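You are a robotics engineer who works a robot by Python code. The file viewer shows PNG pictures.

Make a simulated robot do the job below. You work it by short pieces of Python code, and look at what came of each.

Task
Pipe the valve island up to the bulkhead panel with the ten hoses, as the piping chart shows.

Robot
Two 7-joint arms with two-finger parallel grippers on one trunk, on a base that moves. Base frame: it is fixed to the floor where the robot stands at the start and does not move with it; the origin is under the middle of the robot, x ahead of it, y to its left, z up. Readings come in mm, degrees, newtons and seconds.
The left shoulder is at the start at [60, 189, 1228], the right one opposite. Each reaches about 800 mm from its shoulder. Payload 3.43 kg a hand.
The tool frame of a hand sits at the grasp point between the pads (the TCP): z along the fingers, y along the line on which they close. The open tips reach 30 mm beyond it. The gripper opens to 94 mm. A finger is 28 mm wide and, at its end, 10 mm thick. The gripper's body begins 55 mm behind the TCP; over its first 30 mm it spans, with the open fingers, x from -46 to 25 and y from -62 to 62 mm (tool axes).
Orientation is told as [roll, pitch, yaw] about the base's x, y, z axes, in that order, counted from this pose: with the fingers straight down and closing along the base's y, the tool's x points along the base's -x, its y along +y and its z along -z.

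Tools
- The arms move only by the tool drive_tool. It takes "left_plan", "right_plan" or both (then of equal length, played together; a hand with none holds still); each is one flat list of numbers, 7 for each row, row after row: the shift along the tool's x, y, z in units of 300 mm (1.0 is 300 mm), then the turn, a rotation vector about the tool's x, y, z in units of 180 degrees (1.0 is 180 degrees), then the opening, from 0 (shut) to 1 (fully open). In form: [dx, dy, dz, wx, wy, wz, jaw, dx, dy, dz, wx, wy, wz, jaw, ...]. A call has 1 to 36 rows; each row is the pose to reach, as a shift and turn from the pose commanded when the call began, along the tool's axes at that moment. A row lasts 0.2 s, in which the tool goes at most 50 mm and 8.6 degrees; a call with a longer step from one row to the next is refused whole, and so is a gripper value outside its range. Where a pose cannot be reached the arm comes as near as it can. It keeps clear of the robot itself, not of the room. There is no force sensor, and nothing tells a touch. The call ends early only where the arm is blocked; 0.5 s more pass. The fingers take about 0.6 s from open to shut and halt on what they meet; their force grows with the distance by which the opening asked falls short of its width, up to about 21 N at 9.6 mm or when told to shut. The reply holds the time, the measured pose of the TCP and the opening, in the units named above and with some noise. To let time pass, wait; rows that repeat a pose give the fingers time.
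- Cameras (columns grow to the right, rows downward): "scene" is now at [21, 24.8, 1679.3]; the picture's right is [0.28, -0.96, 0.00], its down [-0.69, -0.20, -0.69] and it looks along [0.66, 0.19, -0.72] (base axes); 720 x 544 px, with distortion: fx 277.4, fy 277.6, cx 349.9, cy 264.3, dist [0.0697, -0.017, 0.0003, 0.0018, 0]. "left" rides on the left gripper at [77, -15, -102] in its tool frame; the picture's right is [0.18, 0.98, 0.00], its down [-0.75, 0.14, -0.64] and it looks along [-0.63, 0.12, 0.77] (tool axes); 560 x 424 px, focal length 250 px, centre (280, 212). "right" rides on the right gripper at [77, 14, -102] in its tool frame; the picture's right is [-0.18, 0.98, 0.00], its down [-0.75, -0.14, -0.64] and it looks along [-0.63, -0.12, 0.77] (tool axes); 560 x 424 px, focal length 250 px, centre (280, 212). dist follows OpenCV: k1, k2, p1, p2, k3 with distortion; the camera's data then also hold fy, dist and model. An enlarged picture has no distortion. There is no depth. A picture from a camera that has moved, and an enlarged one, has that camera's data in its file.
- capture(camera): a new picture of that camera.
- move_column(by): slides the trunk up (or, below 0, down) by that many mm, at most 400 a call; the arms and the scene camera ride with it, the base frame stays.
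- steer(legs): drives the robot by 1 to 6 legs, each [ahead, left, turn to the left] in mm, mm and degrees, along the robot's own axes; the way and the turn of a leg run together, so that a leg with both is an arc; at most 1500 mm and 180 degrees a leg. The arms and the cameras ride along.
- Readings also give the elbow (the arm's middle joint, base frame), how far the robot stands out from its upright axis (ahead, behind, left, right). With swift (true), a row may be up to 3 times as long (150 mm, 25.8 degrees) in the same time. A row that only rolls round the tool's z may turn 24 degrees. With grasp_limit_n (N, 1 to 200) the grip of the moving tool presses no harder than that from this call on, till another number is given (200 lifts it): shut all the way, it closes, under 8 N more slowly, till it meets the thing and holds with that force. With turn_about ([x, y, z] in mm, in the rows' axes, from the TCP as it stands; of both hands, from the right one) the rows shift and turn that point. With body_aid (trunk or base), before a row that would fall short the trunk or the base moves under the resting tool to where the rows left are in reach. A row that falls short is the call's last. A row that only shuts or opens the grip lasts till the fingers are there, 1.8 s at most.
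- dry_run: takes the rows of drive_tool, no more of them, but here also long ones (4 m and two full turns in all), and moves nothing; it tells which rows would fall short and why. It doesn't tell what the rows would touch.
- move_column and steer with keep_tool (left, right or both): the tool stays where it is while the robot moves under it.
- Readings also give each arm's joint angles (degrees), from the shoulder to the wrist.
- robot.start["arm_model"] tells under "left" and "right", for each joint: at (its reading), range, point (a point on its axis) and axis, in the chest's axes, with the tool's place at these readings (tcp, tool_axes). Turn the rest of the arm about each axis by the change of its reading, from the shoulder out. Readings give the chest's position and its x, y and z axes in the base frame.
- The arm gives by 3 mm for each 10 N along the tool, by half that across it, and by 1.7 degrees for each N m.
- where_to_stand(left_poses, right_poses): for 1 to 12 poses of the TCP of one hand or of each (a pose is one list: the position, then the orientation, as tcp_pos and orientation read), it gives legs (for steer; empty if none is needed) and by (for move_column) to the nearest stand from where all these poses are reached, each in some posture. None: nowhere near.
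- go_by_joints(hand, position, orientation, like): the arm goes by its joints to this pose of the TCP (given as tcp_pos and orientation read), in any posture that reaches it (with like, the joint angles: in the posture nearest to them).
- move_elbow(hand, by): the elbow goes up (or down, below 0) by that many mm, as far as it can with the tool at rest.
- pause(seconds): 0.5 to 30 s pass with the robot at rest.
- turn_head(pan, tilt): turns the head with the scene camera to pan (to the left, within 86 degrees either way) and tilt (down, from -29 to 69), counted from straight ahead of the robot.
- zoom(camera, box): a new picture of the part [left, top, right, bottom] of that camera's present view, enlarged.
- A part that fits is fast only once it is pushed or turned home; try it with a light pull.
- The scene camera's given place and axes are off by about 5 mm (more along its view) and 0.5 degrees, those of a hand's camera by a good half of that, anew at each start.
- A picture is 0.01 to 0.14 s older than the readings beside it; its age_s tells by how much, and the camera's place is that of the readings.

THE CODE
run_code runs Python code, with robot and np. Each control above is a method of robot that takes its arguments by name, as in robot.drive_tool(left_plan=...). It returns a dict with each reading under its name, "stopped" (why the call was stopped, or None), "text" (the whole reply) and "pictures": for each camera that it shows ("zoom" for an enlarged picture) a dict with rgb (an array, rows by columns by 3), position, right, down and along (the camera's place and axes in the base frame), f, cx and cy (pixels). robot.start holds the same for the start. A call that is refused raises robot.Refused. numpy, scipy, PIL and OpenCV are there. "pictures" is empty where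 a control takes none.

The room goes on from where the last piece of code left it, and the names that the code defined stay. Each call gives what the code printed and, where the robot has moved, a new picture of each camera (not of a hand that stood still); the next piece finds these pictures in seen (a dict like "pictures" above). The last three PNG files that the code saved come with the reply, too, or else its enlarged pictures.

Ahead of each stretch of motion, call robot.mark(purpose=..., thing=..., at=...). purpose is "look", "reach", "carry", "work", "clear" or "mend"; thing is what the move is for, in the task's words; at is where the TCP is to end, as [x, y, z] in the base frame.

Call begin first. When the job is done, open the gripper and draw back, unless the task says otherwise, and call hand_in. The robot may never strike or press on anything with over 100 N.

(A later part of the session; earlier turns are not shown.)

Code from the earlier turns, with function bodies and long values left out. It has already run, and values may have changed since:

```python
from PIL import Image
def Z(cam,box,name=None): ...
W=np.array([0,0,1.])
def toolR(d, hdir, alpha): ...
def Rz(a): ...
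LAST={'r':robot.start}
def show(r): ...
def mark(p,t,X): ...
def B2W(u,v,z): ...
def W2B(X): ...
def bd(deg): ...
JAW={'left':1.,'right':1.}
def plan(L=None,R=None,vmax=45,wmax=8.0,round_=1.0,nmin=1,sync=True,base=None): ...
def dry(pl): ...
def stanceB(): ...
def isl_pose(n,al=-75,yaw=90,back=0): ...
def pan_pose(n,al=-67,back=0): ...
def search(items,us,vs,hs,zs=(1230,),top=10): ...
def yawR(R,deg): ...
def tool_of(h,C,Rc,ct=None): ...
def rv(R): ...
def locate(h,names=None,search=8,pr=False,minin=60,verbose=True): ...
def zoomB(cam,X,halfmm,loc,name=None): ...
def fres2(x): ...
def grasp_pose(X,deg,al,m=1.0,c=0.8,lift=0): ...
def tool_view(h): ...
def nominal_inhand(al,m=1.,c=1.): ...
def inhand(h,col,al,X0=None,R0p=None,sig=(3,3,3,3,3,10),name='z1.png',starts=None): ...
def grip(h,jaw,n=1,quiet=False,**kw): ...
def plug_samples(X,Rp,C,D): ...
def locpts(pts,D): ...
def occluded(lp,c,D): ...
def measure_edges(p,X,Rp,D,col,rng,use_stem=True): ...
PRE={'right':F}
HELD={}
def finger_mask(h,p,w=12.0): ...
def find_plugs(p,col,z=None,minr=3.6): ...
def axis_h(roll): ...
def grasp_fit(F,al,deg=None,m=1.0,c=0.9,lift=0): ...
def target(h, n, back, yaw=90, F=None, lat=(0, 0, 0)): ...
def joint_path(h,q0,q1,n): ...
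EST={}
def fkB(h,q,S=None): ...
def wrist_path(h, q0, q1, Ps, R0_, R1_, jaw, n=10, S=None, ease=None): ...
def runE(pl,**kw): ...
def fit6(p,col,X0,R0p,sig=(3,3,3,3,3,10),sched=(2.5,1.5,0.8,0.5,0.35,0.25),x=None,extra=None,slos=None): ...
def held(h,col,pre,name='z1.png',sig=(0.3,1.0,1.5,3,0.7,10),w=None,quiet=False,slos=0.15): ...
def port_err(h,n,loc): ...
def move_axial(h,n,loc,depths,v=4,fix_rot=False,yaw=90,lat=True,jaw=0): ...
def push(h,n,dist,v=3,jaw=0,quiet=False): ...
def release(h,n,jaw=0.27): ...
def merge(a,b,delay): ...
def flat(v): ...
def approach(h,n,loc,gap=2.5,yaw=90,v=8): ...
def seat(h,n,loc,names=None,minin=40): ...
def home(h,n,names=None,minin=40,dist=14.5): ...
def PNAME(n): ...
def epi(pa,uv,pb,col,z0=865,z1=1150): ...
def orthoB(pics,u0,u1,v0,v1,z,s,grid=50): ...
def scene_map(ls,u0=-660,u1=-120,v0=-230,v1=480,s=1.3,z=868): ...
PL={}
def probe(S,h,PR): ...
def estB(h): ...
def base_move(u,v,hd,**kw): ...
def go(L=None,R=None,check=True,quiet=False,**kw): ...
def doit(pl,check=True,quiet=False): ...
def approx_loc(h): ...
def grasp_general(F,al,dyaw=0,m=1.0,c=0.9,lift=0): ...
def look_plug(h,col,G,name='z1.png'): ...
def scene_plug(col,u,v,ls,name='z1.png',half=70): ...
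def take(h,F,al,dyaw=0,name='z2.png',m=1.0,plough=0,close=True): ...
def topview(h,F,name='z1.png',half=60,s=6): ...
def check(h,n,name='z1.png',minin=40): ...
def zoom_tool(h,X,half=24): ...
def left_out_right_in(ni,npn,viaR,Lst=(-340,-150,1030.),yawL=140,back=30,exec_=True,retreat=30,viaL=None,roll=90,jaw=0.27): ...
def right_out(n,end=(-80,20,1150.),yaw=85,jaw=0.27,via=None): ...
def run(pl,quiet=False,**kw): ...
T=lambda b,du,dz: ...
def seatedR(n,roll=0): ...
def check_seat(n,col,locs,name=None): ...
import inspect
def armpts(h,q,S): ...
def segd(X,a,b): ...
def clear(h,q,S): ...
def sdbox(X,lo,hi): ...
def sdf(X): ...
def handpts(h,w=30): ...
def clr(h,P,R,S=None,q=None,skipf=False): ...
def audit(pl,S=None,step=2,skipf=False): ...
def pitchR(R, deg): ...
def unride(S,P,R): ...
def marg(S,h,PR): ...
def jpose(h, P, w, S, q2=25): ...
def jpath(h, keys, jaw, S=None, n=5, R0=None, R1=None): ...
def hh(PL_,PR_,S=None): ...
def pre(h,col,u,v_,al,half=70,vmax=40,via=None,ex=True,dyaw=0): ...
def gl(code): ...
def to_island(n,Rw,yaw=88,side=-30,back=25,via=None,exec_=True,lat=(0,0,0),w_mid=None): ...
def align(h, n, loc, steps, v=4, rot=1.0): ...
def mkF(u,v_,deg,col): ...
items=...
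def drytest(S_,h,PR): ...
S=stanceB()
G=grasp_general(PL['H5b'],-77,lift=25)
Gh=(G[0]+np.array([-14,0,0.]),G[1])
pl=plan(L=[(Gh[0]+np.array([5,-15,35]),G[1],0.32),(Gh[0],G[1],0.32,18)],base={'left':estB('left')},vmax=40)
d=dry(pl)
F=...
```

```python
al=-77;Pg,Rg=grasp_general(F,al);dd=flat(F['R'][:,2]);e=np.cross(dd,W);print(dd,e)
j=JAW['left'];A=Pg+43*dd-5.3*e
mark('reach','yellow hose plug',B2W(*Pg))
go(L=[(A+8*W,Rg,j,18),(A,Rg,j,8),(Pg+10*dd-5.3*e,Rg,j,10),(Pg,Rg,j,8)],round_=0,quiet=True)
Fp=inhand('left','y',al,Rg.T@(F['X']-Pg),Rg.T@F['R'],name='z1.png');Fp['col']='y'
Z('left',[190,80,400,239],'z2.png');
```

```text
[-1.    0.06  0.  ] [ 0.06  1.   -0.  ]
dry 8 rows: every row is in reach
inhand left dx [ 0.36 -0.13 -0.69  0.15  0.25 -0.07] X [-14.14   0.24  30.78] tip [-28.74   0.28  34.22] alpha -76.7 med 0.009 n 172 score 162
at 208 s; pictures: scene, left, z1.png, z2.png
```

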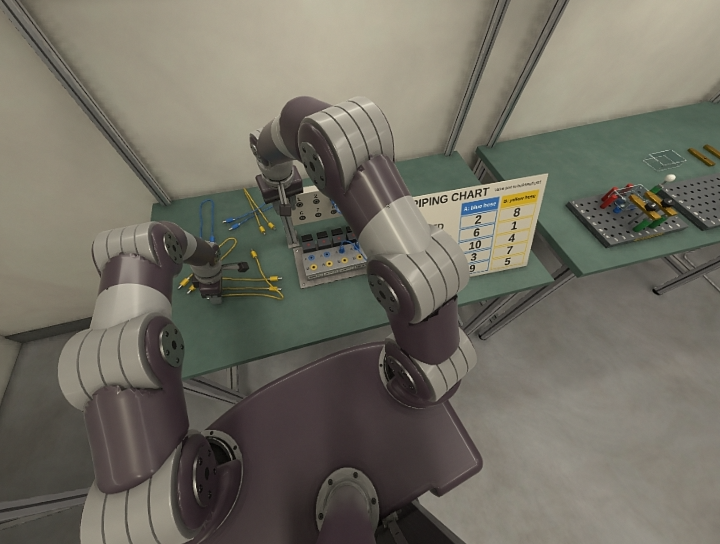

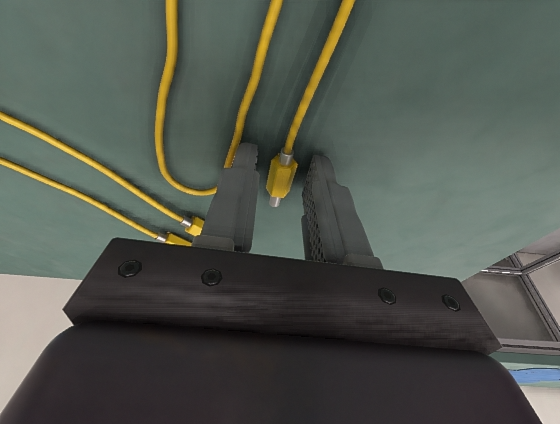

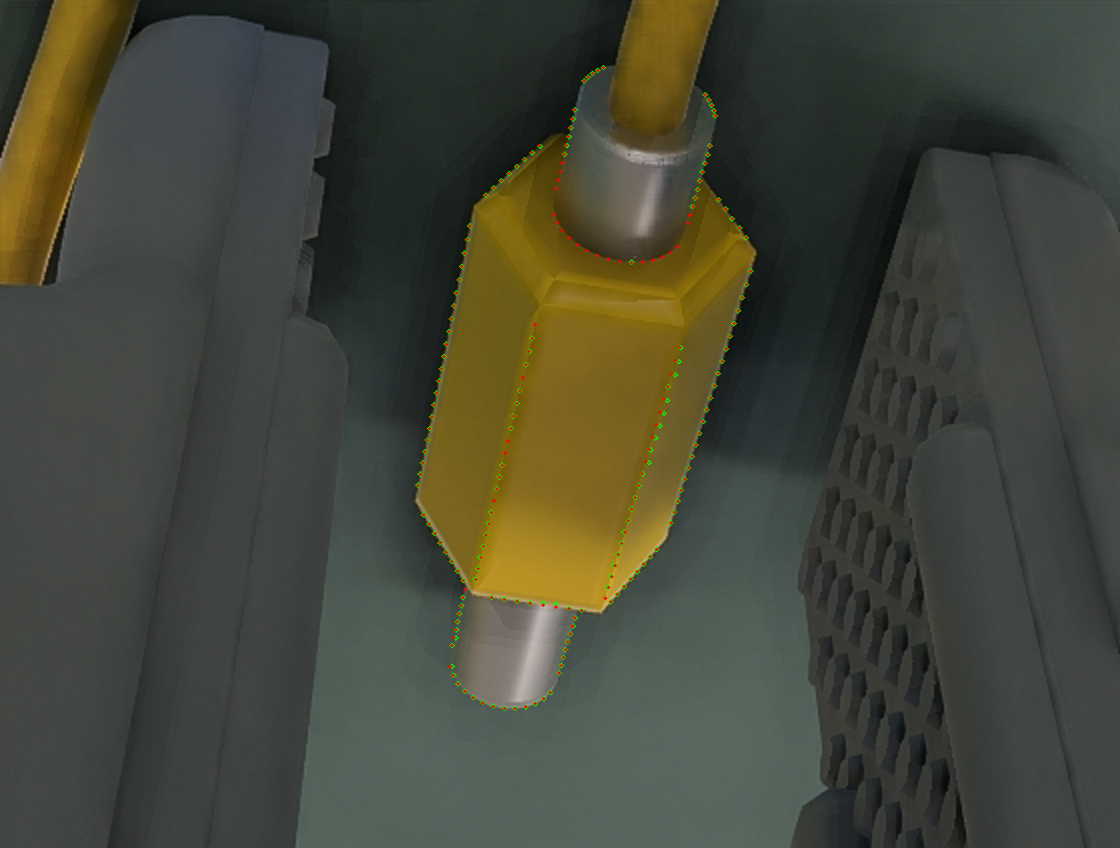

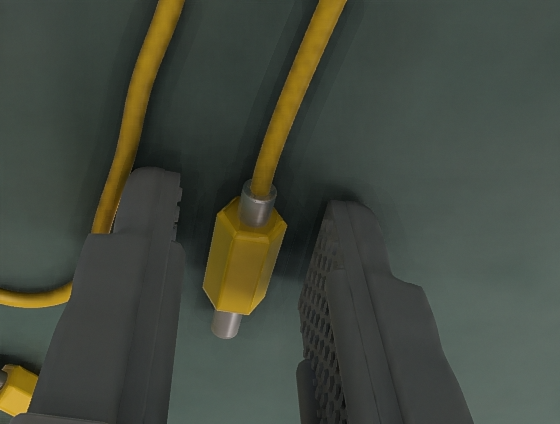

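```python
def close_at(h,Fp,shift):
    # shift: along the plug's axis (mm), then shut
    P,R=EST[h];dt=Fp['R'][:,2]*shift;row=list(dt/300)+[0,0,0]
    r=robot.drive_tool(**{h+'_plan':[float(x) for x in row+[JAW[h]]+row+[0]]});LAST['r']=r;JAW[h]=0;EST[h]=(P+R@dt,R);show(r)
    Fp=dict(Fp);Fp['X']=Fp['X']-dt;PRE[h]=Fp;HELD[h]=held(h,Fp['col'],Fp,name='z2.png')
close_at('left',Fp,-0.9)
```

```text
left B [-412.32   -5.54  895.9 ] o [0.2, -13.1, 145.1] w 13.7 q [ -7.  63.  17.  71. -26.  30. 106.]
right B [-144.34   63.48 1148.7 ] o [0.0, -15.2, 69.4] w 30.1 q [-12.  26.  21.  79.  -4.  40.  14.]
base [-141.57 -499.99] 100.1 chest z 1247.4 t 208.6 stopped None
held left dx [-0.15  0.02 -0.04 -0.7  -0.33 30.01] X [-14.98  -0.15  30.95] tip [-29.62  -0.24  34.21] alpha -77.4 med 0.009 n 82 score 75
at 209 s; pictures: scene, left, z2.png
```

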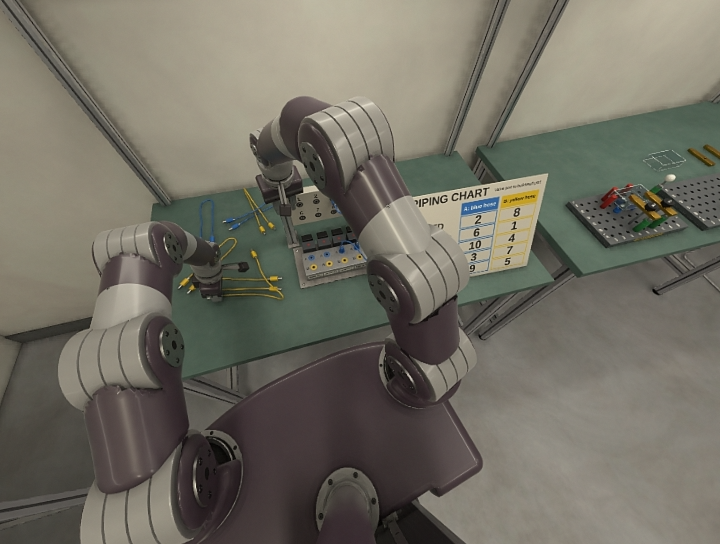

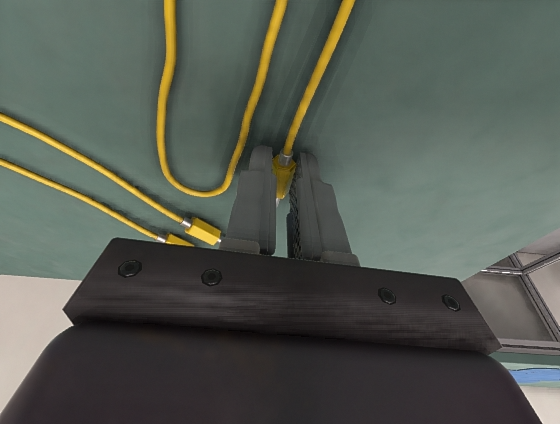

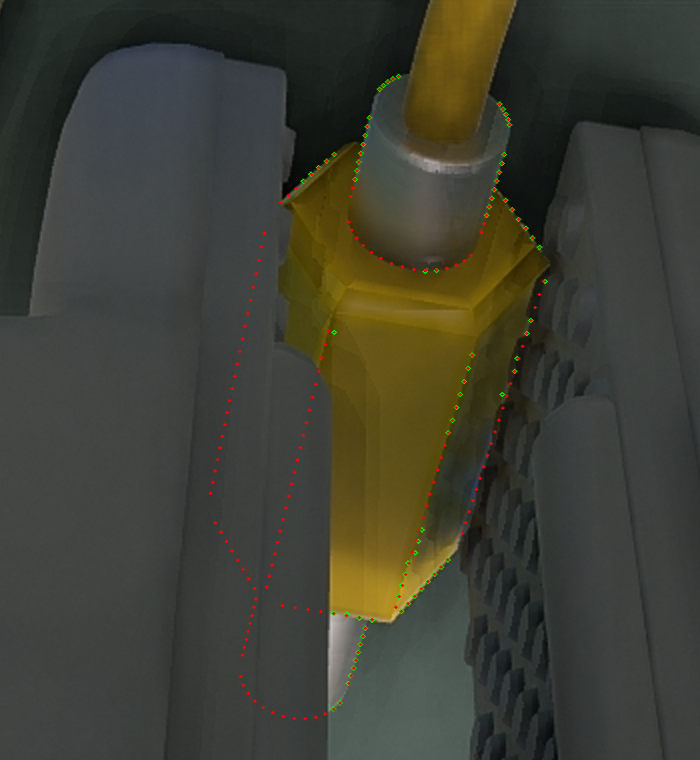

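```python
Pl0,Rl0=estB('left');GR=grasp_general(PL['H5a'],-67,lift=25)
LA=(np.array([-430,-85,935.]),Rz(8)@Rl0)
Rw=(GR[0]+np.array([8,-10,55]),GR[1])
print(hh(LA,(GR[0]-25*W,GR[1])))
pl=plan(L=[(Pl0+np.array([0,-8,16]),Rl0,0,12),(LA[0],LA[1],0,22)],R=[(np.array([-250,70,1100.]),GR[1],0.32),(Rw[0],Rw[1],0.32)],base={h:estB(h) for h in('left','right')},vmax=38)
audit(pl,skipf=True,step=1);d=dry(pl)
if 'every row' in d['text']:
    mark('reach','second plug of the yellow hose',B2W(*GR[0]));runE(pl)
    F=pre('right','y',-298,140,-67,ex=False)
    Image.fromarray(zoomB('right',np.array([-298,130,871.]),70,approx_loc('right'))['rgb']).save('z1.png')
```

```text
56.266151018348836
left 0:m26/t82 1:m26/t89 2:m27/t96 3:m28/t101 4:m29/t106 5:m31/t110 6:m33/t115 7:m34/t119
right 0:m17/p122 1:m21/p108 2:m24/p94 3:m27/p79 4:m28/p62 5:m30/p46 6:m30/p50 7:m29/p55
hand-hand min 43 at 7
dry 7 rows: every row is in reach
left B [-430.08  -83.16  932.8 ] o [0.0, -12.5, 153.2] w 13.7 q [ -4.  44.  28.  88. -35.  22. 120.]
right B [-284.86  106.94  976.2 ] o [0.3, -23.0, 75.5] w 30.1 q [-24.  60.  20.  52. -14.  26.  28.]
base [-141.57 -499.99] 100.1 chest z 1247.4 t 211.1 stopped None
  err left [-0.08  1.84 -2.2 ] [ 0.02 -0.2  -0.09]
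  err right [-2.77  1.61 -2.17] [-0.08  0.26 -0.07]
X [-296.5  137.1  871. ] deg 103.4 roll -0.9 pitch -0.0 med 0.035 [182] score 132
right 0:m29/p55 2:m27/p62 3:m28/p62
hh 49.415245270969066
dry 3 rows: every row is in reach
at 211 s; pictures: scene, right, left, z1.png
```

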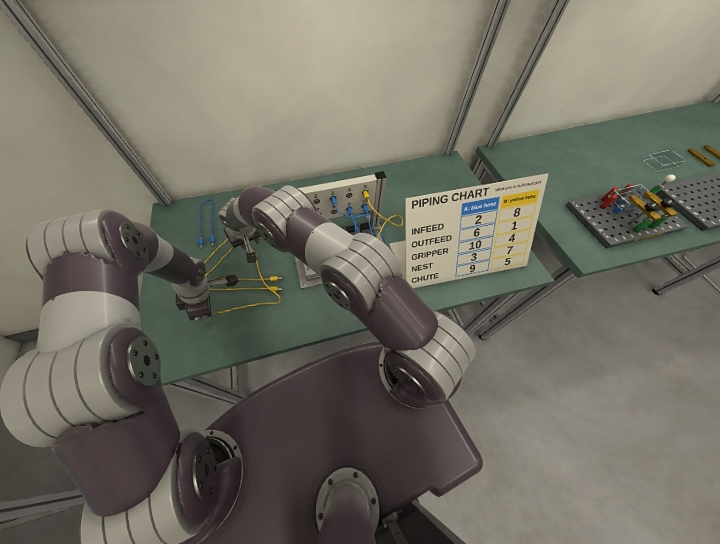

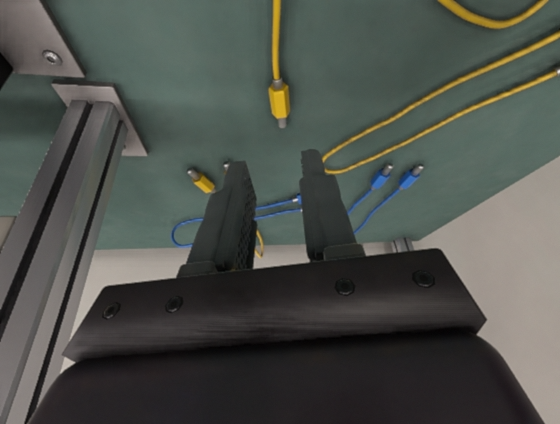

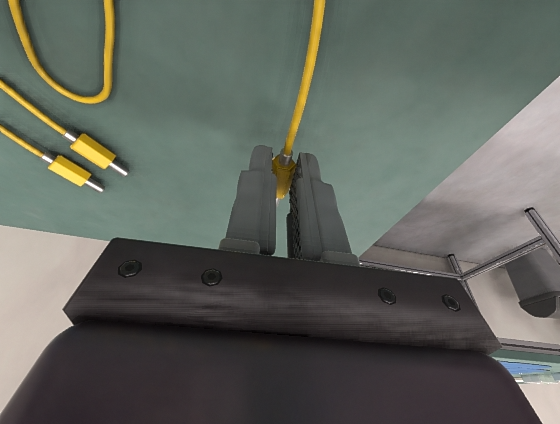

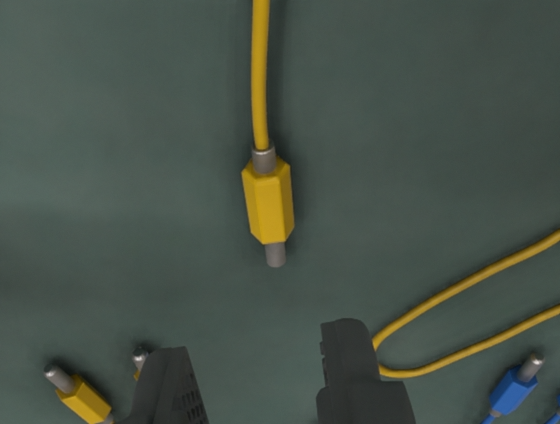

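```python
src=inspect.getsource(take).replace("plough=0,close=True)","plough=0,close=True,c=0.9)").replace("m=m)","m=m,c=c)");exec(src)
F=pre('right','y',-297,137,-67)
take('right',F,-67,c=0.3)
```

```text
X [-296.5   137.09  871.  ] deg 103.4 roll -0.9 pitch -0.0 med 0.038 [180] score 129
right 0:m29/p55 2:m27/p62 3:m28/p62
hh 49.4198424178131
dry 3 rows: every row is in reach
left B [-430.17  -83.22  932.8 ] o [0.0, -12.5, 153.2] w 13.7 q [ -4.  44.  28.  88. -35.  22. 120.]
right B [-293.09  114.09  921.  ] o [-0.1, -23.0, 72.1] w 30.1 q [-25.  73.  16.  42. -18.  28.  36.]
base [-141.57 -499.99] 100.1 chest z 1247.5 t 212.1 stopped None
  err right [-2.54  1.91 -2.33] [ 0.02 -0.09  0.03]
X [-296.66  137.85  871.21] deg 103.3 roll -0.5 pitch -0.4 med 0.015 [175] score 144
dry 2 rows: every row is in reach
inhand right dx [ 0.65 -0.4  -0.72  0.   -0.23  0.42] X [-12.26   0.36  34.83] tip [-26.08   0.31  40.66] alpha -67.1 med 0.009 n 166 score 160
left B [-430.22  -83.13  932.8 ] o [0.0, -12.5, 153.2] w 13.7 q [ -4.  44.  28.  88. -35.  22. 120.]
right B [-295.15  114.01  894.4 ] o [0.1, -22.4, 72.0] w 13.5 q [-24.  79.  14.  38. -16.  29.  34.]
base [-141.57 -499.99] 100.1 chest z 1247.4 t 213.4 stopped None
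held right dx [  0.05   1.21   0.34   0.05  -0.36 -28.97] X [-13.05   0.05  33.84] tip [-26.86  -0.05  39.69] alpha -67.1 med 0.011 n 80 score 75
at 213 s; pictures: scene, right, z1.png, z2.png
```

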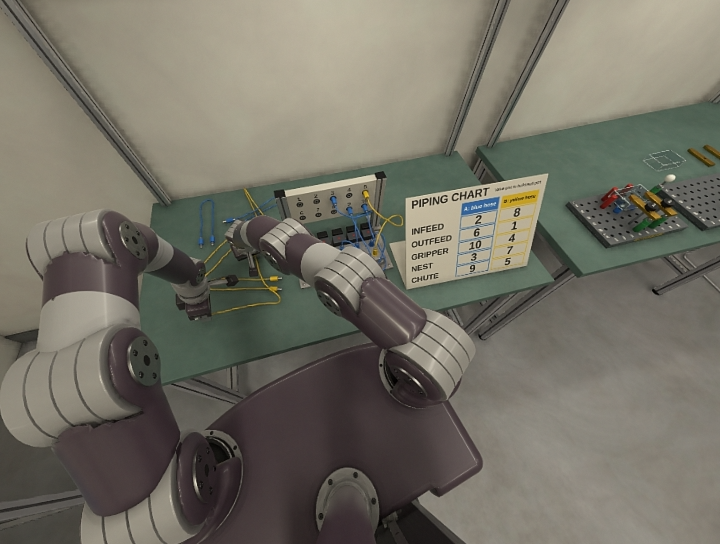

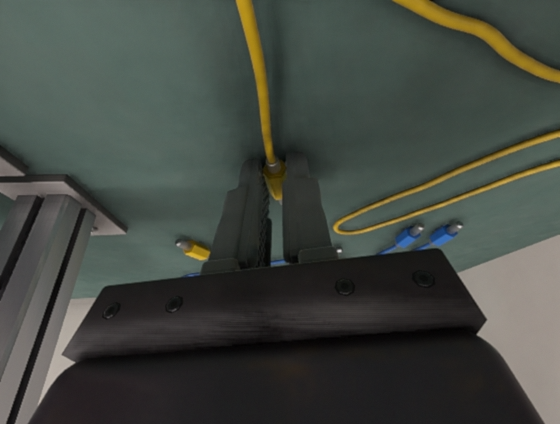

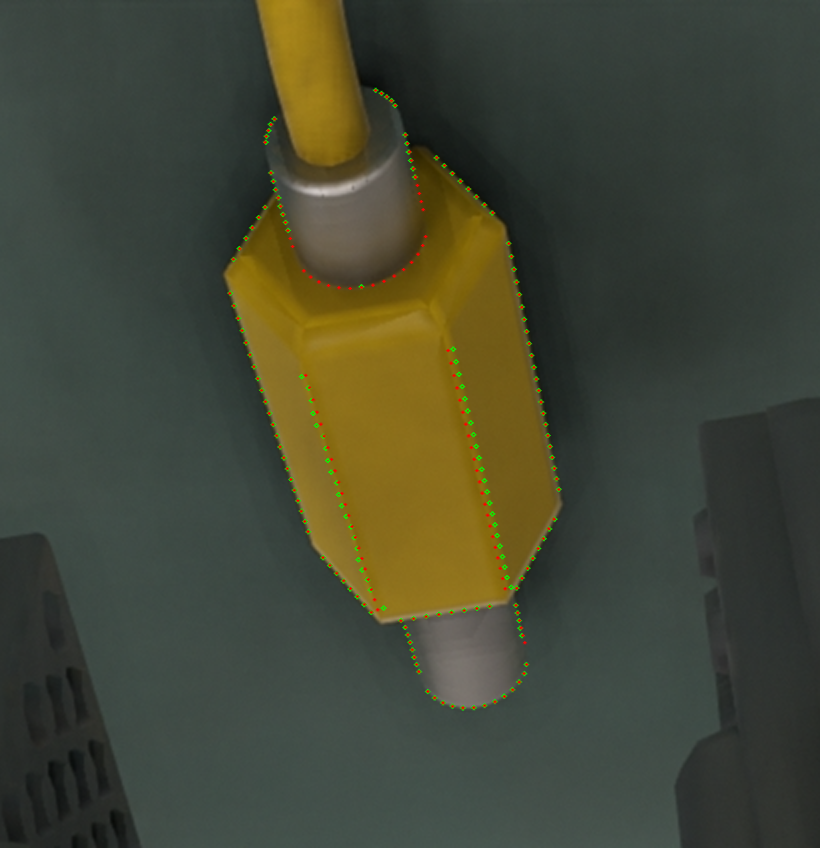

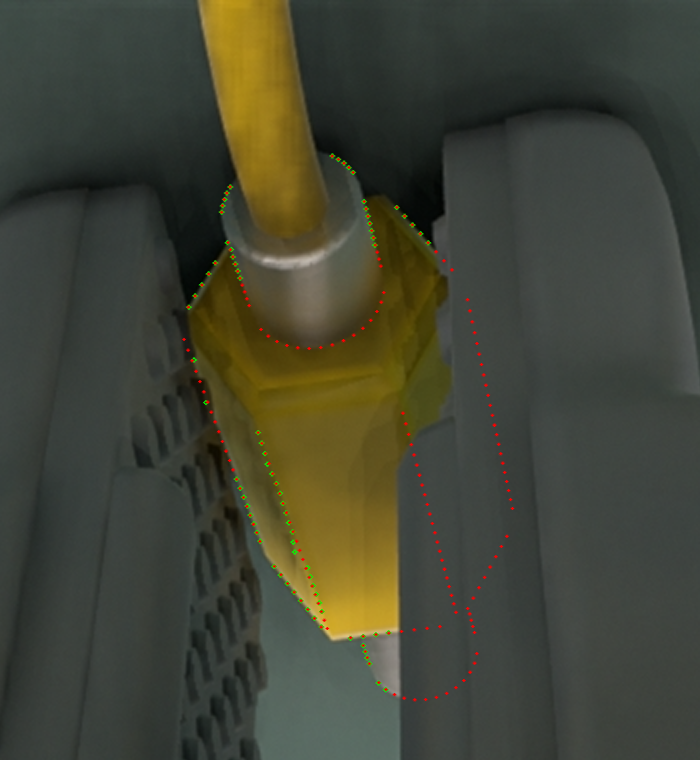

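```python
Pl0,Rl0=estB('left');Pr0,Rr0=estB('right')
pl=plan(L=[(Pl0+np.array([5,0,40]),Rl0,0,20),(np.array([-385,-85,1045.]),Rz(8)@Rl0,0)],R=[(Pr0+np.array([2,-4,25]),Rr0,0,15),(np.array([-255,75,1070.]),Rz(-8)@Rr0,0)],base={h:estB(h) for h in('left','right')},vmax=32)
audit(pl,skipf=True);d=dry(pl)
if 'every row' in d['text']:
    mark('carry','yellow hose to '+PNAME('B4'),B2W(*target('left','B4',25)[0]));runE(pl)
    ls=locate('scene',minin=40,verbose=False)
    zoomB('scene',np.array([-300,0,930.]),170,ls if ls['C'] is not None else dict(C=ls['Cg'],R=ls['Rg'],view=ls['view']),'z1.png')
```

```text
left 0:m34/t119 2:m32/t145 4:m29/t175 6:m24/p209 7:m21/p202
right 0:m26/p62 2:m28/p59 4:m29/p49 6:m27/p46 7:m25/p61
hand-hand min -15 at 7
dry 7 rows: every row is in reach
left B [-384.24  -86.11 1046.2 ] o [-1.7, -10.0, 159.4] w 13.7 q [ -9.  28.  22.  98. -19.  32. 116.]
right B [-255.66   78.48 1064.9 ] o [0.6, -23.3, 64.5] w 13.5 q [-24.  40.  26.  65. -21.  30.  45.]
base [-141.57 -499.99] 100.1 chest z 1247.5 t 215.3 stopped None
  err left [ 0.76 -1.11  1.2 ] [ 2.18 -2.3  -2.22]
  err right [-0.66  3.48 -5.1 ] [0.6  0.61 0.88]
at 216 s; pictures: scene, right, left, z1.png
```

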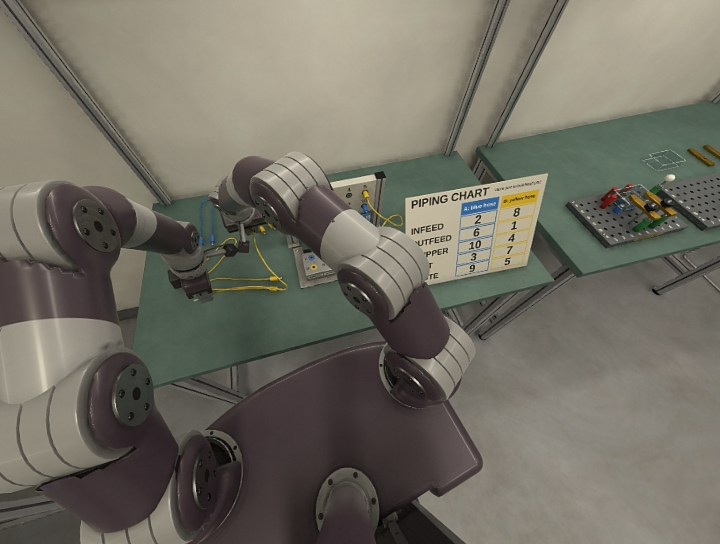

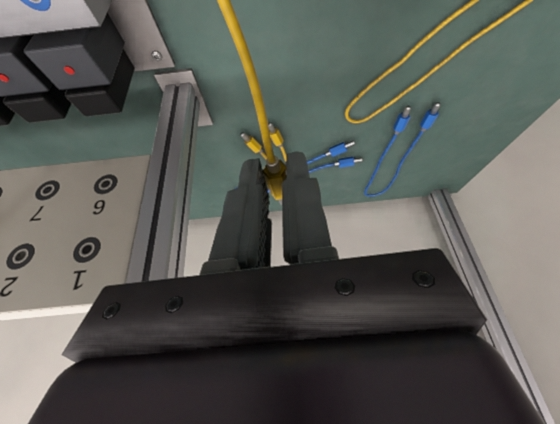

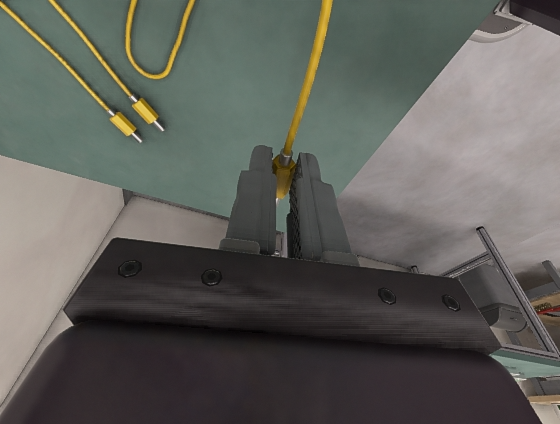

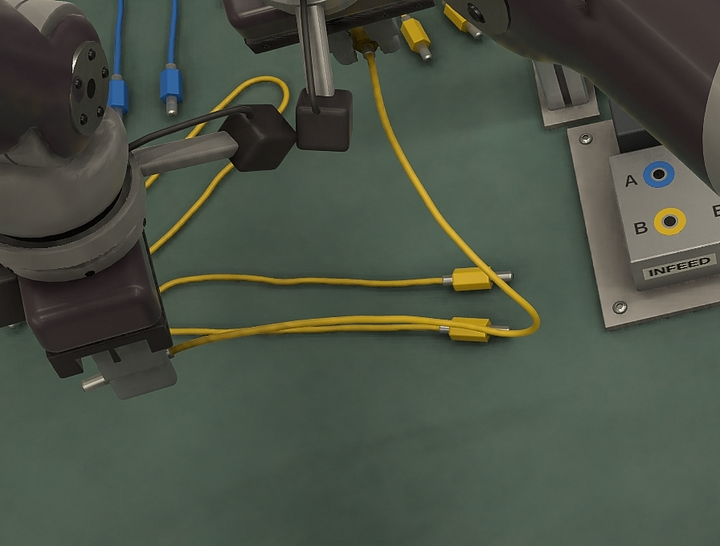

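```python
def hhs(pl):
    n=len(next(iter(pl.values())));A,B_=handpts('left',12 if JAW['left']==0 else 30),handpts('right',12 if JAW['right']==0 else 30);o=[]
    for i in range(n):
        a=pl['left'][i] if 'left' in pl else estB('left');b=pl['right'][i] if 'right' in pl else estB('right')
        o.append(hh(a[:2],b[:2]))
    return np.array(o)
def safe(pl,skipf=True,cmin=10,hmin=15,first=0):
    S=stanceB();o=hhs(pl);ok=o[first:].min()>=hmin;txt='hand-hand '+' '.join('%d'%x for x in o[::max(1,len(o)//12)])+' min %d'%o[first:].min()
    for h,s in pl.items():
        cs=[];ms=[]
        for P,R,_ in s:
            m,q=marg(S,h,(P,R));ms.append(m);cs.append(clr(h,P,R,S,q,skipf))
        i=int(np.argmin([c[0] for c in cs[first:]]))+first;txt+=' | %s margin %d clear %d %s at %d'%(h,min(ms),cs[i][0],cs[i][1],i);ok&=cs[i][0]>=cmin
    print(txt,'OK' if ok else 'UNSAFE');return ok and 'every row' in dry(pl)['text']
Pl0,Rl0=estB('left');Pr0,Rr0=estB('right');q0=np.array(LAST['r']['left_joint angles'])
Pi,Ri=target('left','B4',25,yaw=88,lat=(-12,0,0));Pa=Pi+np.array([-25,-12,35]);Pb=Pi+np.array([-14,-5,4])
m_,q1=marg(stanceB(),'left',(Pa,Ri));print(q1)
P1_=Pl0+np.array([-18,-25,0])
wpL=[(P1_,Rl0,0,20)]+jpath('left',[(P1_,q0[4:],q0[1]),((-250,-120,1060),(0,-15,135),30),(Pa,q1[4:],q1[1])],0,R0=Rl0,R1=Ri)+[(Pb,Ri,0,20),(Pi,Ri,0,12)]
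wpR=[(Pr0+np.array([10,10,30]),Rr0,0,25),(np.array([-200,65,1165.]),toolR(bd(90),W,-67),0,35),(np.array([-30,70,1200.]),toolR(bd(72),W,-67),0,35),(np.array([135,90,1195.]),toolR(bd(58),W,-67),0,25)]
pl=plan(L=wpL,R=wpR,base={h:estB(h) for h in('left','right')},vmax=35,sync=False)
print(np.round(hhs(pl)));audit(pl);print(safe(pl,first=3))
def ends(pl): return np.round([np.linalg.norm(a[0]+a[1]@(HELD['left']['X']-31*HELD['left']['R'][:,2])-b[0]-b[1]@(HELD['right']['X']-31*HELD['right']['R'][:,2])) for a,b in zip(pl['left'],pl['right'])])
print(ends(pl))
```

```text
[-65.6   53.    54.51  46.87  61.24 -63.41 157.49]
[-15.  17.  36.  43.  49.  55.  63.  71.  79.  87.  92.  98. 107. 118. 131. 146. 163. 170. 180. 186. 186.]
left 0:m21/t148 2:m28/t149 4:m35/t153 6:m29/t155 8:m32/i142 10:m35/i106 12:m33/i80 14:m27/i64 16:m19/i61 18:m15/i42 20:m17/i26
right 0:m25/p61 2:m21/p53 4:m19/p64 6:m19/p74 8:m19/p83 10:m19/p86 12:m20/p82 14:m19/p78 16:m19/p73 18:m19/p73 20:m19/p73
hand-hand min -15 at 0
hand-hand -14 17 36 42 48 54 62 70 78 86 92 98 107 118 131 146 162 170 180 185 185 min 42 | left margin 14 clear 59 table at 20 | right margin 19 clear 119 chart at 16 OK
dry 20 rows: left hand would fall short: row 8, 9, 10, 11, 12, 13, 14, 15, 16, 17, 18, 19, 20 (row 8: joint 2, 7 at its end (1 is at the shoulder); short by 12.0 mm and 3.0 degrees; another posture of the arm reaches the last pose; with body_aid the robot looks for a place from which the rows are in reach)
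False
[196. 227. 241. 238. 236. 236. 237. 237. 238. 238. 235. 230. 226. 225. 226. 229. 234. 230. 236. 240. 238.]
at 216 s; pictures: scene
```

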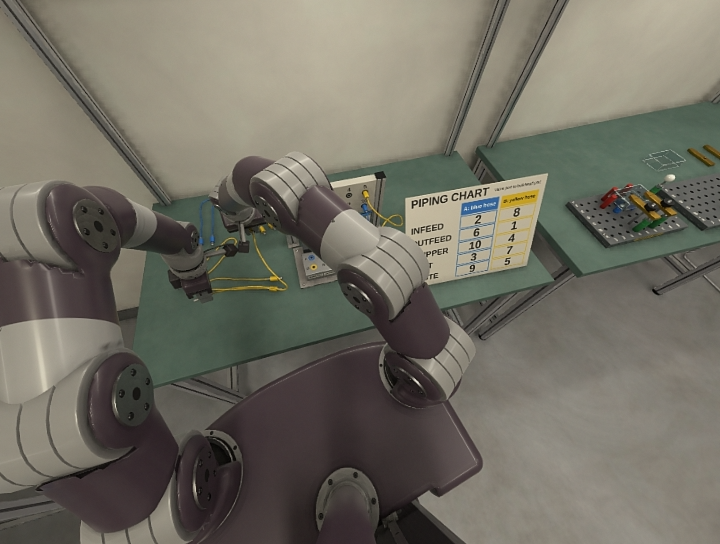

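```python
Pi,Ri=target('left','B4',26,yaw=88,lat=(-50,-3,0));Pa=Pi+np.array([-25,-10,30])
m_,q1=marg(stanceB(),'left',(Pa,Ri));print(q1)
wpR=[(Pr0+np.array([10,10,30]),Rr0,0,25),(np.array([-200,65,1165.]),toolR(bd(90),W,-67),0,35),(np.array([-30,70,1200.]),toolR(bd(72),W,-67),0,35),(np.array([110,85,1190.]),toolR(bd(58),W,-67),0,25)]
for mid,w in (((-300,-100,1050),(-10,-15,125)),((-300,-100,1050),(10,-15,125)),((-300,-80,1040),(0,-20,120)),((-330,-90,1040),(-5,-25,125))):
    wpL=[(P1_,Rl0,0,20)]+jpath('left',[(P1_,q0[4:],q0[1]),(mid,w,30),(Pa,q1[4:],q1[1])],0,R0=Rl0,R1=Ri)+[(Pi,Ri,0,18)]
    pl=plan(L=wpL,R=wpR,base={h:estB(h) for h in('left','right')},vmax=35,sync=False)
    ok=safe(pl,first=2)
    if ok: break
audit(pl);print(ends(pl))
```

```text
[-62.52  44.    73.78  36.14  58.32 -62.02 157.8 ]
hand-hand -14 17 37 47 57 68 78 85 92 100 104 109 117 127 141 158 165 171 176 182 min 37 | left margin 12 clear 60 table at 19 | right margin 19 clear 93 panel at 2 OK
dry 19 rows: every row is in reach
left 0:m21/t148 2:m29/t148 4:m35/t148 6:m32/t144 8:m35/i129 10:m36/i86 12:m31/i64 14:m24/i56 16:m17/i56 18:m12/i40 19:m13/i27
right 0:m25/p61 2:m21/p53 4:m19/p64 6:m19/p74 8:m19/p83 10:m19/p85 12:m20/p80 14:m20/p74 16:m20/p72 18:m20/p72 19:m20/p72
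hand-hand min -15 at 0
[196. 227. 241. 239. 238. 240. 242. 244. 246. 248. 245. 240. 238. 237. 240. 245. 237. 233. 234. 238.]
at 216 s; pictures: scene
```

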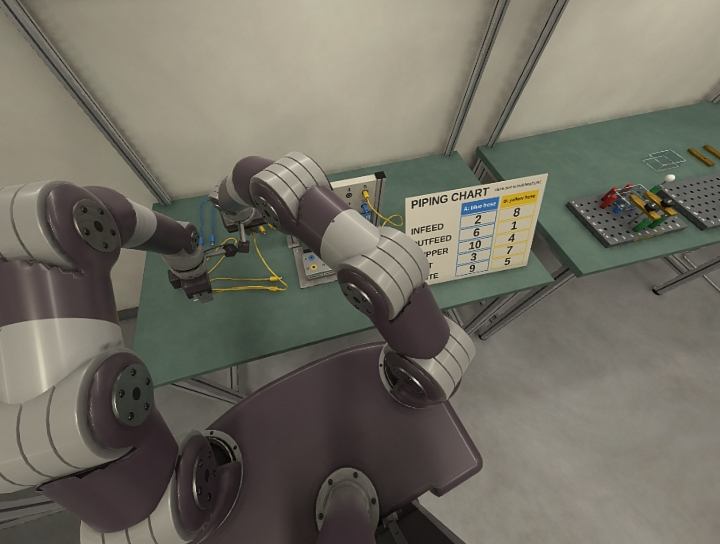

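```python
mark('carry','yellow hose to '+PNAME('B4'),B2W(*target('left','B4',25)[0]));runE(pl)
ll=check('left','B4');HELD['right']=held('right','y',PRE['right'],name=None)
ls=locate('scene',minin=40,verbose=False)
if ls['C'] is not None: pB=zoomB('scene',np.array([40,10,990.]),140,ls,'z2.png')
pL=zoomB('left',np.array([45,5,945.]),80,ll,'z3.png')
```

```text
left B [  2.19 -28.79 954.  ] o [0.9, 77.5, -122.6] w 13.7 q [-64.  64.  43.  52.  57. -65. 162.]
right B [ 109.08   87.65 1188.8 ] o [0.2, -22.7, 26.7] w 13.5 q [ 15.  18.  23.  81. -17.  38.  39.]
base [-141.57 -499.99] 100.1 chest z 1246.4 t 220.7 stopped None
  err left [ 1.1   1.15 -3.35] [ 0.07  0.13 -0.08]
  err right [-0.92  2.65 -1.2 ] [-0.16  0.32  0.18]
held left dx [ -0.15  -0.28   0.02  -1.03  -0.29 -30.93] X [-14.98  -0.15  31.26] tip [-29.64  -0.22  34.44] alpha -77.8 med 0.039 n 96 score 69
left ['A1', 'B1', 'A2', 'B2', 'B3', 'P8', 'P9', 'A5'] rms 0.025 TCP [  3.16 -30.03 956.2 ] | -reading [ 0.97 -1.24  2.2 ] [ 0.1  -0.09 -0.73] | -camgiven [ 2.66 -4.02  1.17] [-0.12 -0.08 -0.56]
port B4 tip lateral [-47.55  -2.78   0.  ] depth -9.86 tilt [-0.17  0.02  0.  ]
held right dx [ 0.17  1.17  0.41  0.21 -0.12 31.39] X [-13.09   0.17  33.91] tip [-26.89   0.13  39.79] alpha -66.9 med 0.023 n 86 score 69
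at 221 s; pictures: scene, right, left, z1.png, z2.png, z3.png
```

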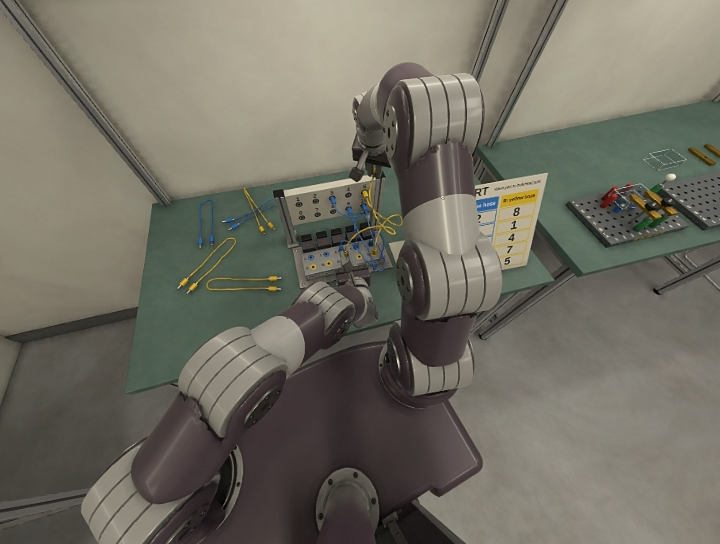

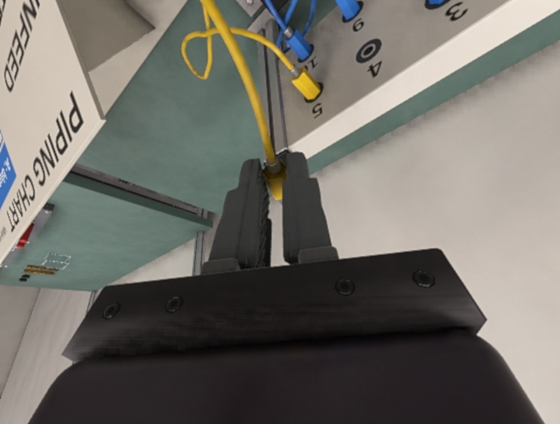

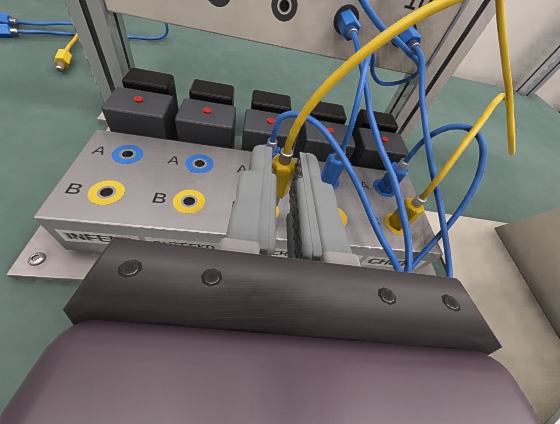

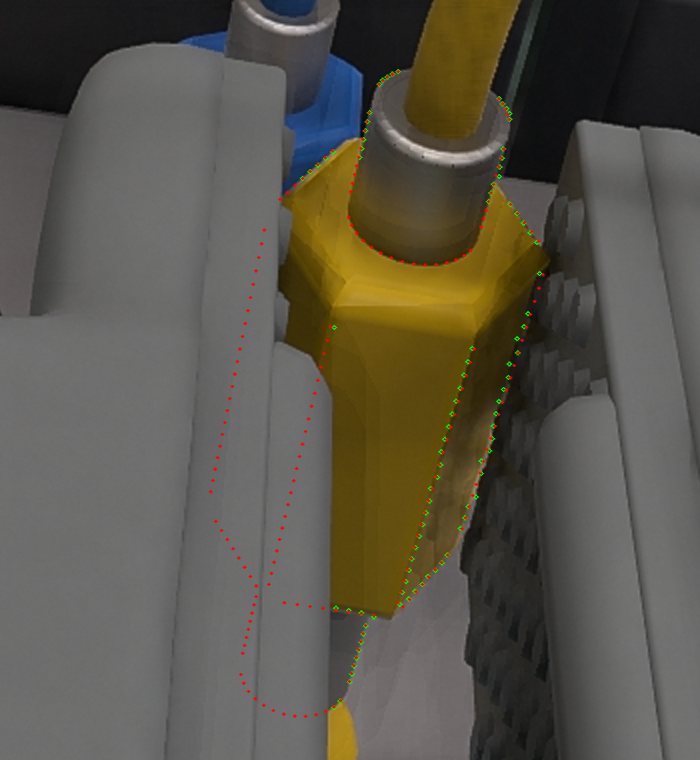

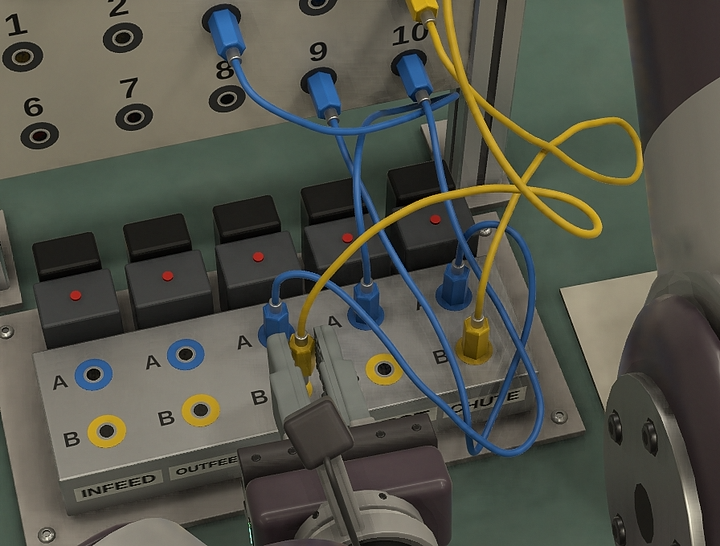

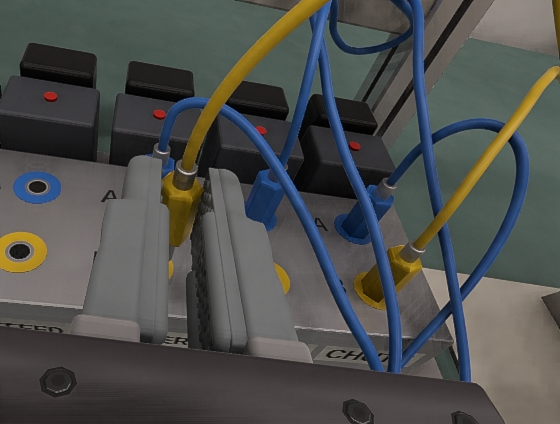

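```python
pl=align('left','B4',ll,[(-7,0.8),(-6,0.1),(-3,0)],v=10,rot=0.5)
if safe(pl):
    mark('work','hose plug into port '+PNAME('B4'),B2W(*(pl['left'][-1][0]-17*W)));runE(pl,quiet=True)
    ll=check('left','B4')
    ls=locate('scene',minin=40,verbose=False)
    if ls['C'] is not None: zoomB('scene',np.array([52,0,930.]),60,ls,'z2.png')
    Z('left',[140,60,440,287],'z3.png');
```

```text
hand-hand 183 184 182 181 180 182 min 180 | left margin 13 clear 51 table at 5 OK
dry 5 rows: every row is in reach
held left dx [ -0.17  -0.34  -0.01  -0.77  -0.32 -31.11] X [-14.93  -0.17  31.31] tip [-29.58  -0.25  34.55] alpha -77.5 med 0.039 n 90 score 64
left ['A1', 'B1', 'A2', 'B2', 'A3', 'B3', 'B4', 'A5'] rms 0.011 TCP [ 50.57 -27.31 950.12] | -reading [ 1.86 -1.96  1.42] [ 0.14 -0.07 -0.64] | -camgiven [ 1.14 -3.63  1.27] [-0.04 -0.12 -0.57]
port B4 tip lateral [-0.22  0.09  0.  ] depth -3.84 tilt [ 0.14  0.06 -0.  ]
at 222 s; pictures: scene, left, z1.png, z2.png, z3.png
```

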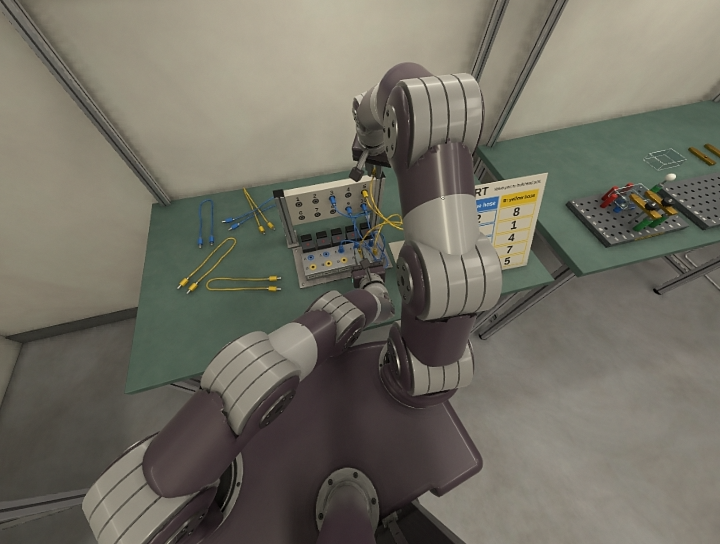

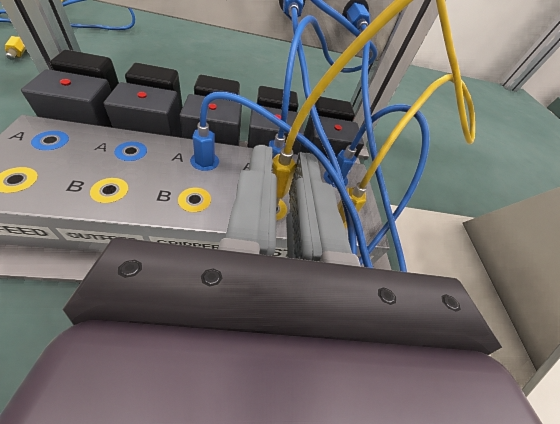

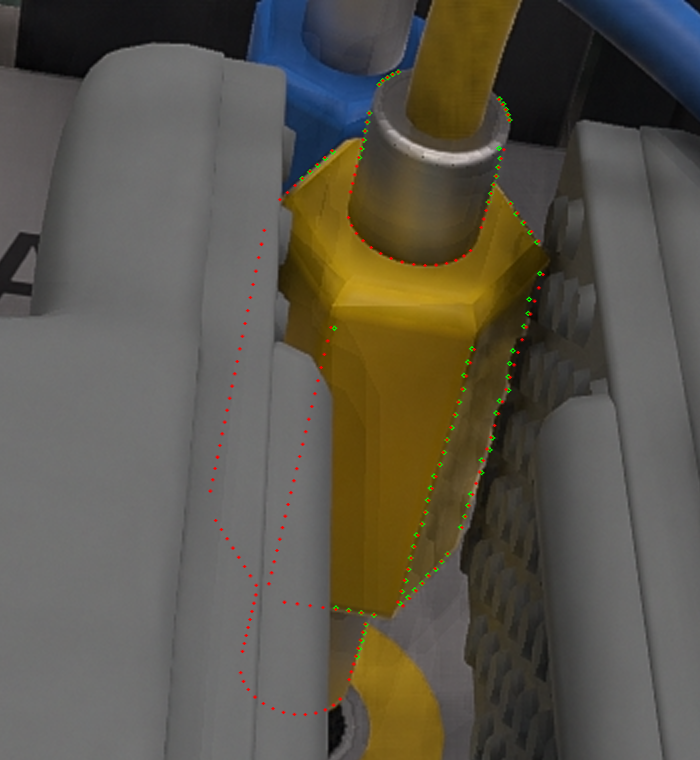

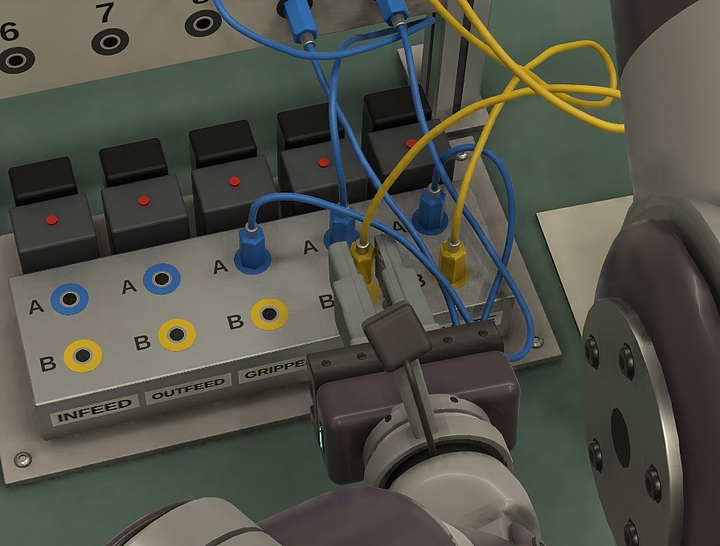

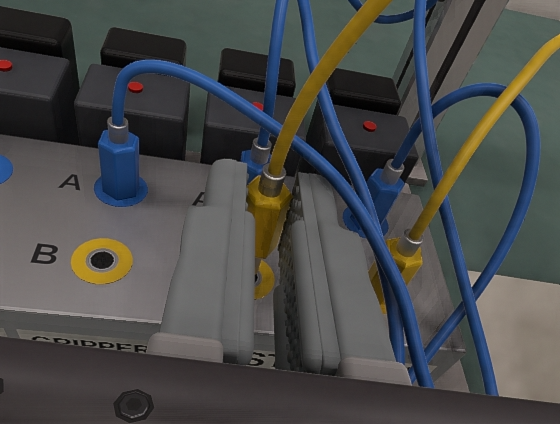

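```python
ll,ok=seat('left','B4',ll);print(ok)
ls=locate('scene',minin=40,verbose=False)
im=scene_map(ls,-600,-160,-130,420,s=1.5);Image.fromarray(im).save('z1.png')
zoomB('scene',np.array([60,30,990.]),150,ls,'z2.png')
for k,(u,v_) in dict(H3a=(-229,11),H3b=(-247,-22),H6a=(-497,42),H6b=(-524,70)).items(): PL[k]=scene_plug('y',u,v_,ls,None,half=45)
```

```text
left ['A1', 'B1', 'A2', 'B2', 'A3', 'B3'] rms 0.012 TCP [ 50.82 -27.01 941.21] | -reading [ 1.96 -2.57  1.41] [ 0.19 -0.08 -0.74] | -camgiven [ 0.02 -2.3   1.05] [-0.06 -0.09 -0.47]
port B4 tip lateral [0.05 0.54 0.  ] depth 4.95 tilt [ 0.38  0.02 -0.  ]
left ['A1', 'A2', 'B2', 'A3', 'B3', 'A5'] rms 0.008 TCP [ 50.77 -27.35 930.38] | -reading [ 1.11 -1.4   2.68] [ 0.01 -0.07 -0.6 ] | -camgiven [ 1.05 -3.86  1.7 ] [-0.02 -0.09 -0.54]
port B4 tip lateral [0.06 0.66 0.  ] depth 15.44 tilt [ 1.1 -0.1  0. ]
left ['A1', 'A2', 'B2', 'A3', 'B3', 'A5'] rms 0.007 TCP [ 50.73 -26.75 930.92] | -reading [ 0.08 -2.82  2.32] [ 0.22 -0.12 -0.71] | -camgiven [ 0.84 -3.51  2.05] [ 0.14 -0.16 -0.5 ]
port B4 tip lateral [0.01 0.51 0.  ] depth 15.47 tilt [-0.08  0.08  0.  ]
left B [ 50.65 -23.93 928.6 ] o [0.6, 77.2, -123.0] w 13.7 q [-67.  83.  15.  57.  62. -64. 158.]
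right B [ 108.73   88.61 1187.8 ] o [0.2, -22.6, 26.7] w 13.5 q [ 15.  19.  22.  82. -17.  38.  39.]
base [-141.54 -499.85] 100.1 chest z 1245.6 t 225.8 stopped None
True
[[-228.   10.  344.  414.]
 [-235.  -28.  336.  392.]]
X [-227.42   12.1   871.  ] deg 349.8 roll 25.7 pitch -0.0 med 0.057 [175] score 105
[[-228.   10.  344.  414.]
 [-235.  -28.  337.  390.]]
X [-233.93  -27.01  871.  ] deg 341.8 roll 29.5 pitch -0.0 med 0.068 [184] score 100
[[-524.   65.  233.  462.]
 [-496.   40.  233.  454.]]
X [-497.05   41.04  871.  ] deg 227.5 roll 28.1 pitch -0.0 med 0.051 [162] score 88
[[-523.   65.  233.  462.]
 [-496.   40.  231.  453.]]
X [-525.25   66.77  871.  ] deg 227.3 roll 29.4 pitch -0.0 med 0.062 [163] score 88
at 226 s; pictures: scene, left, z1.png, z2.png
```

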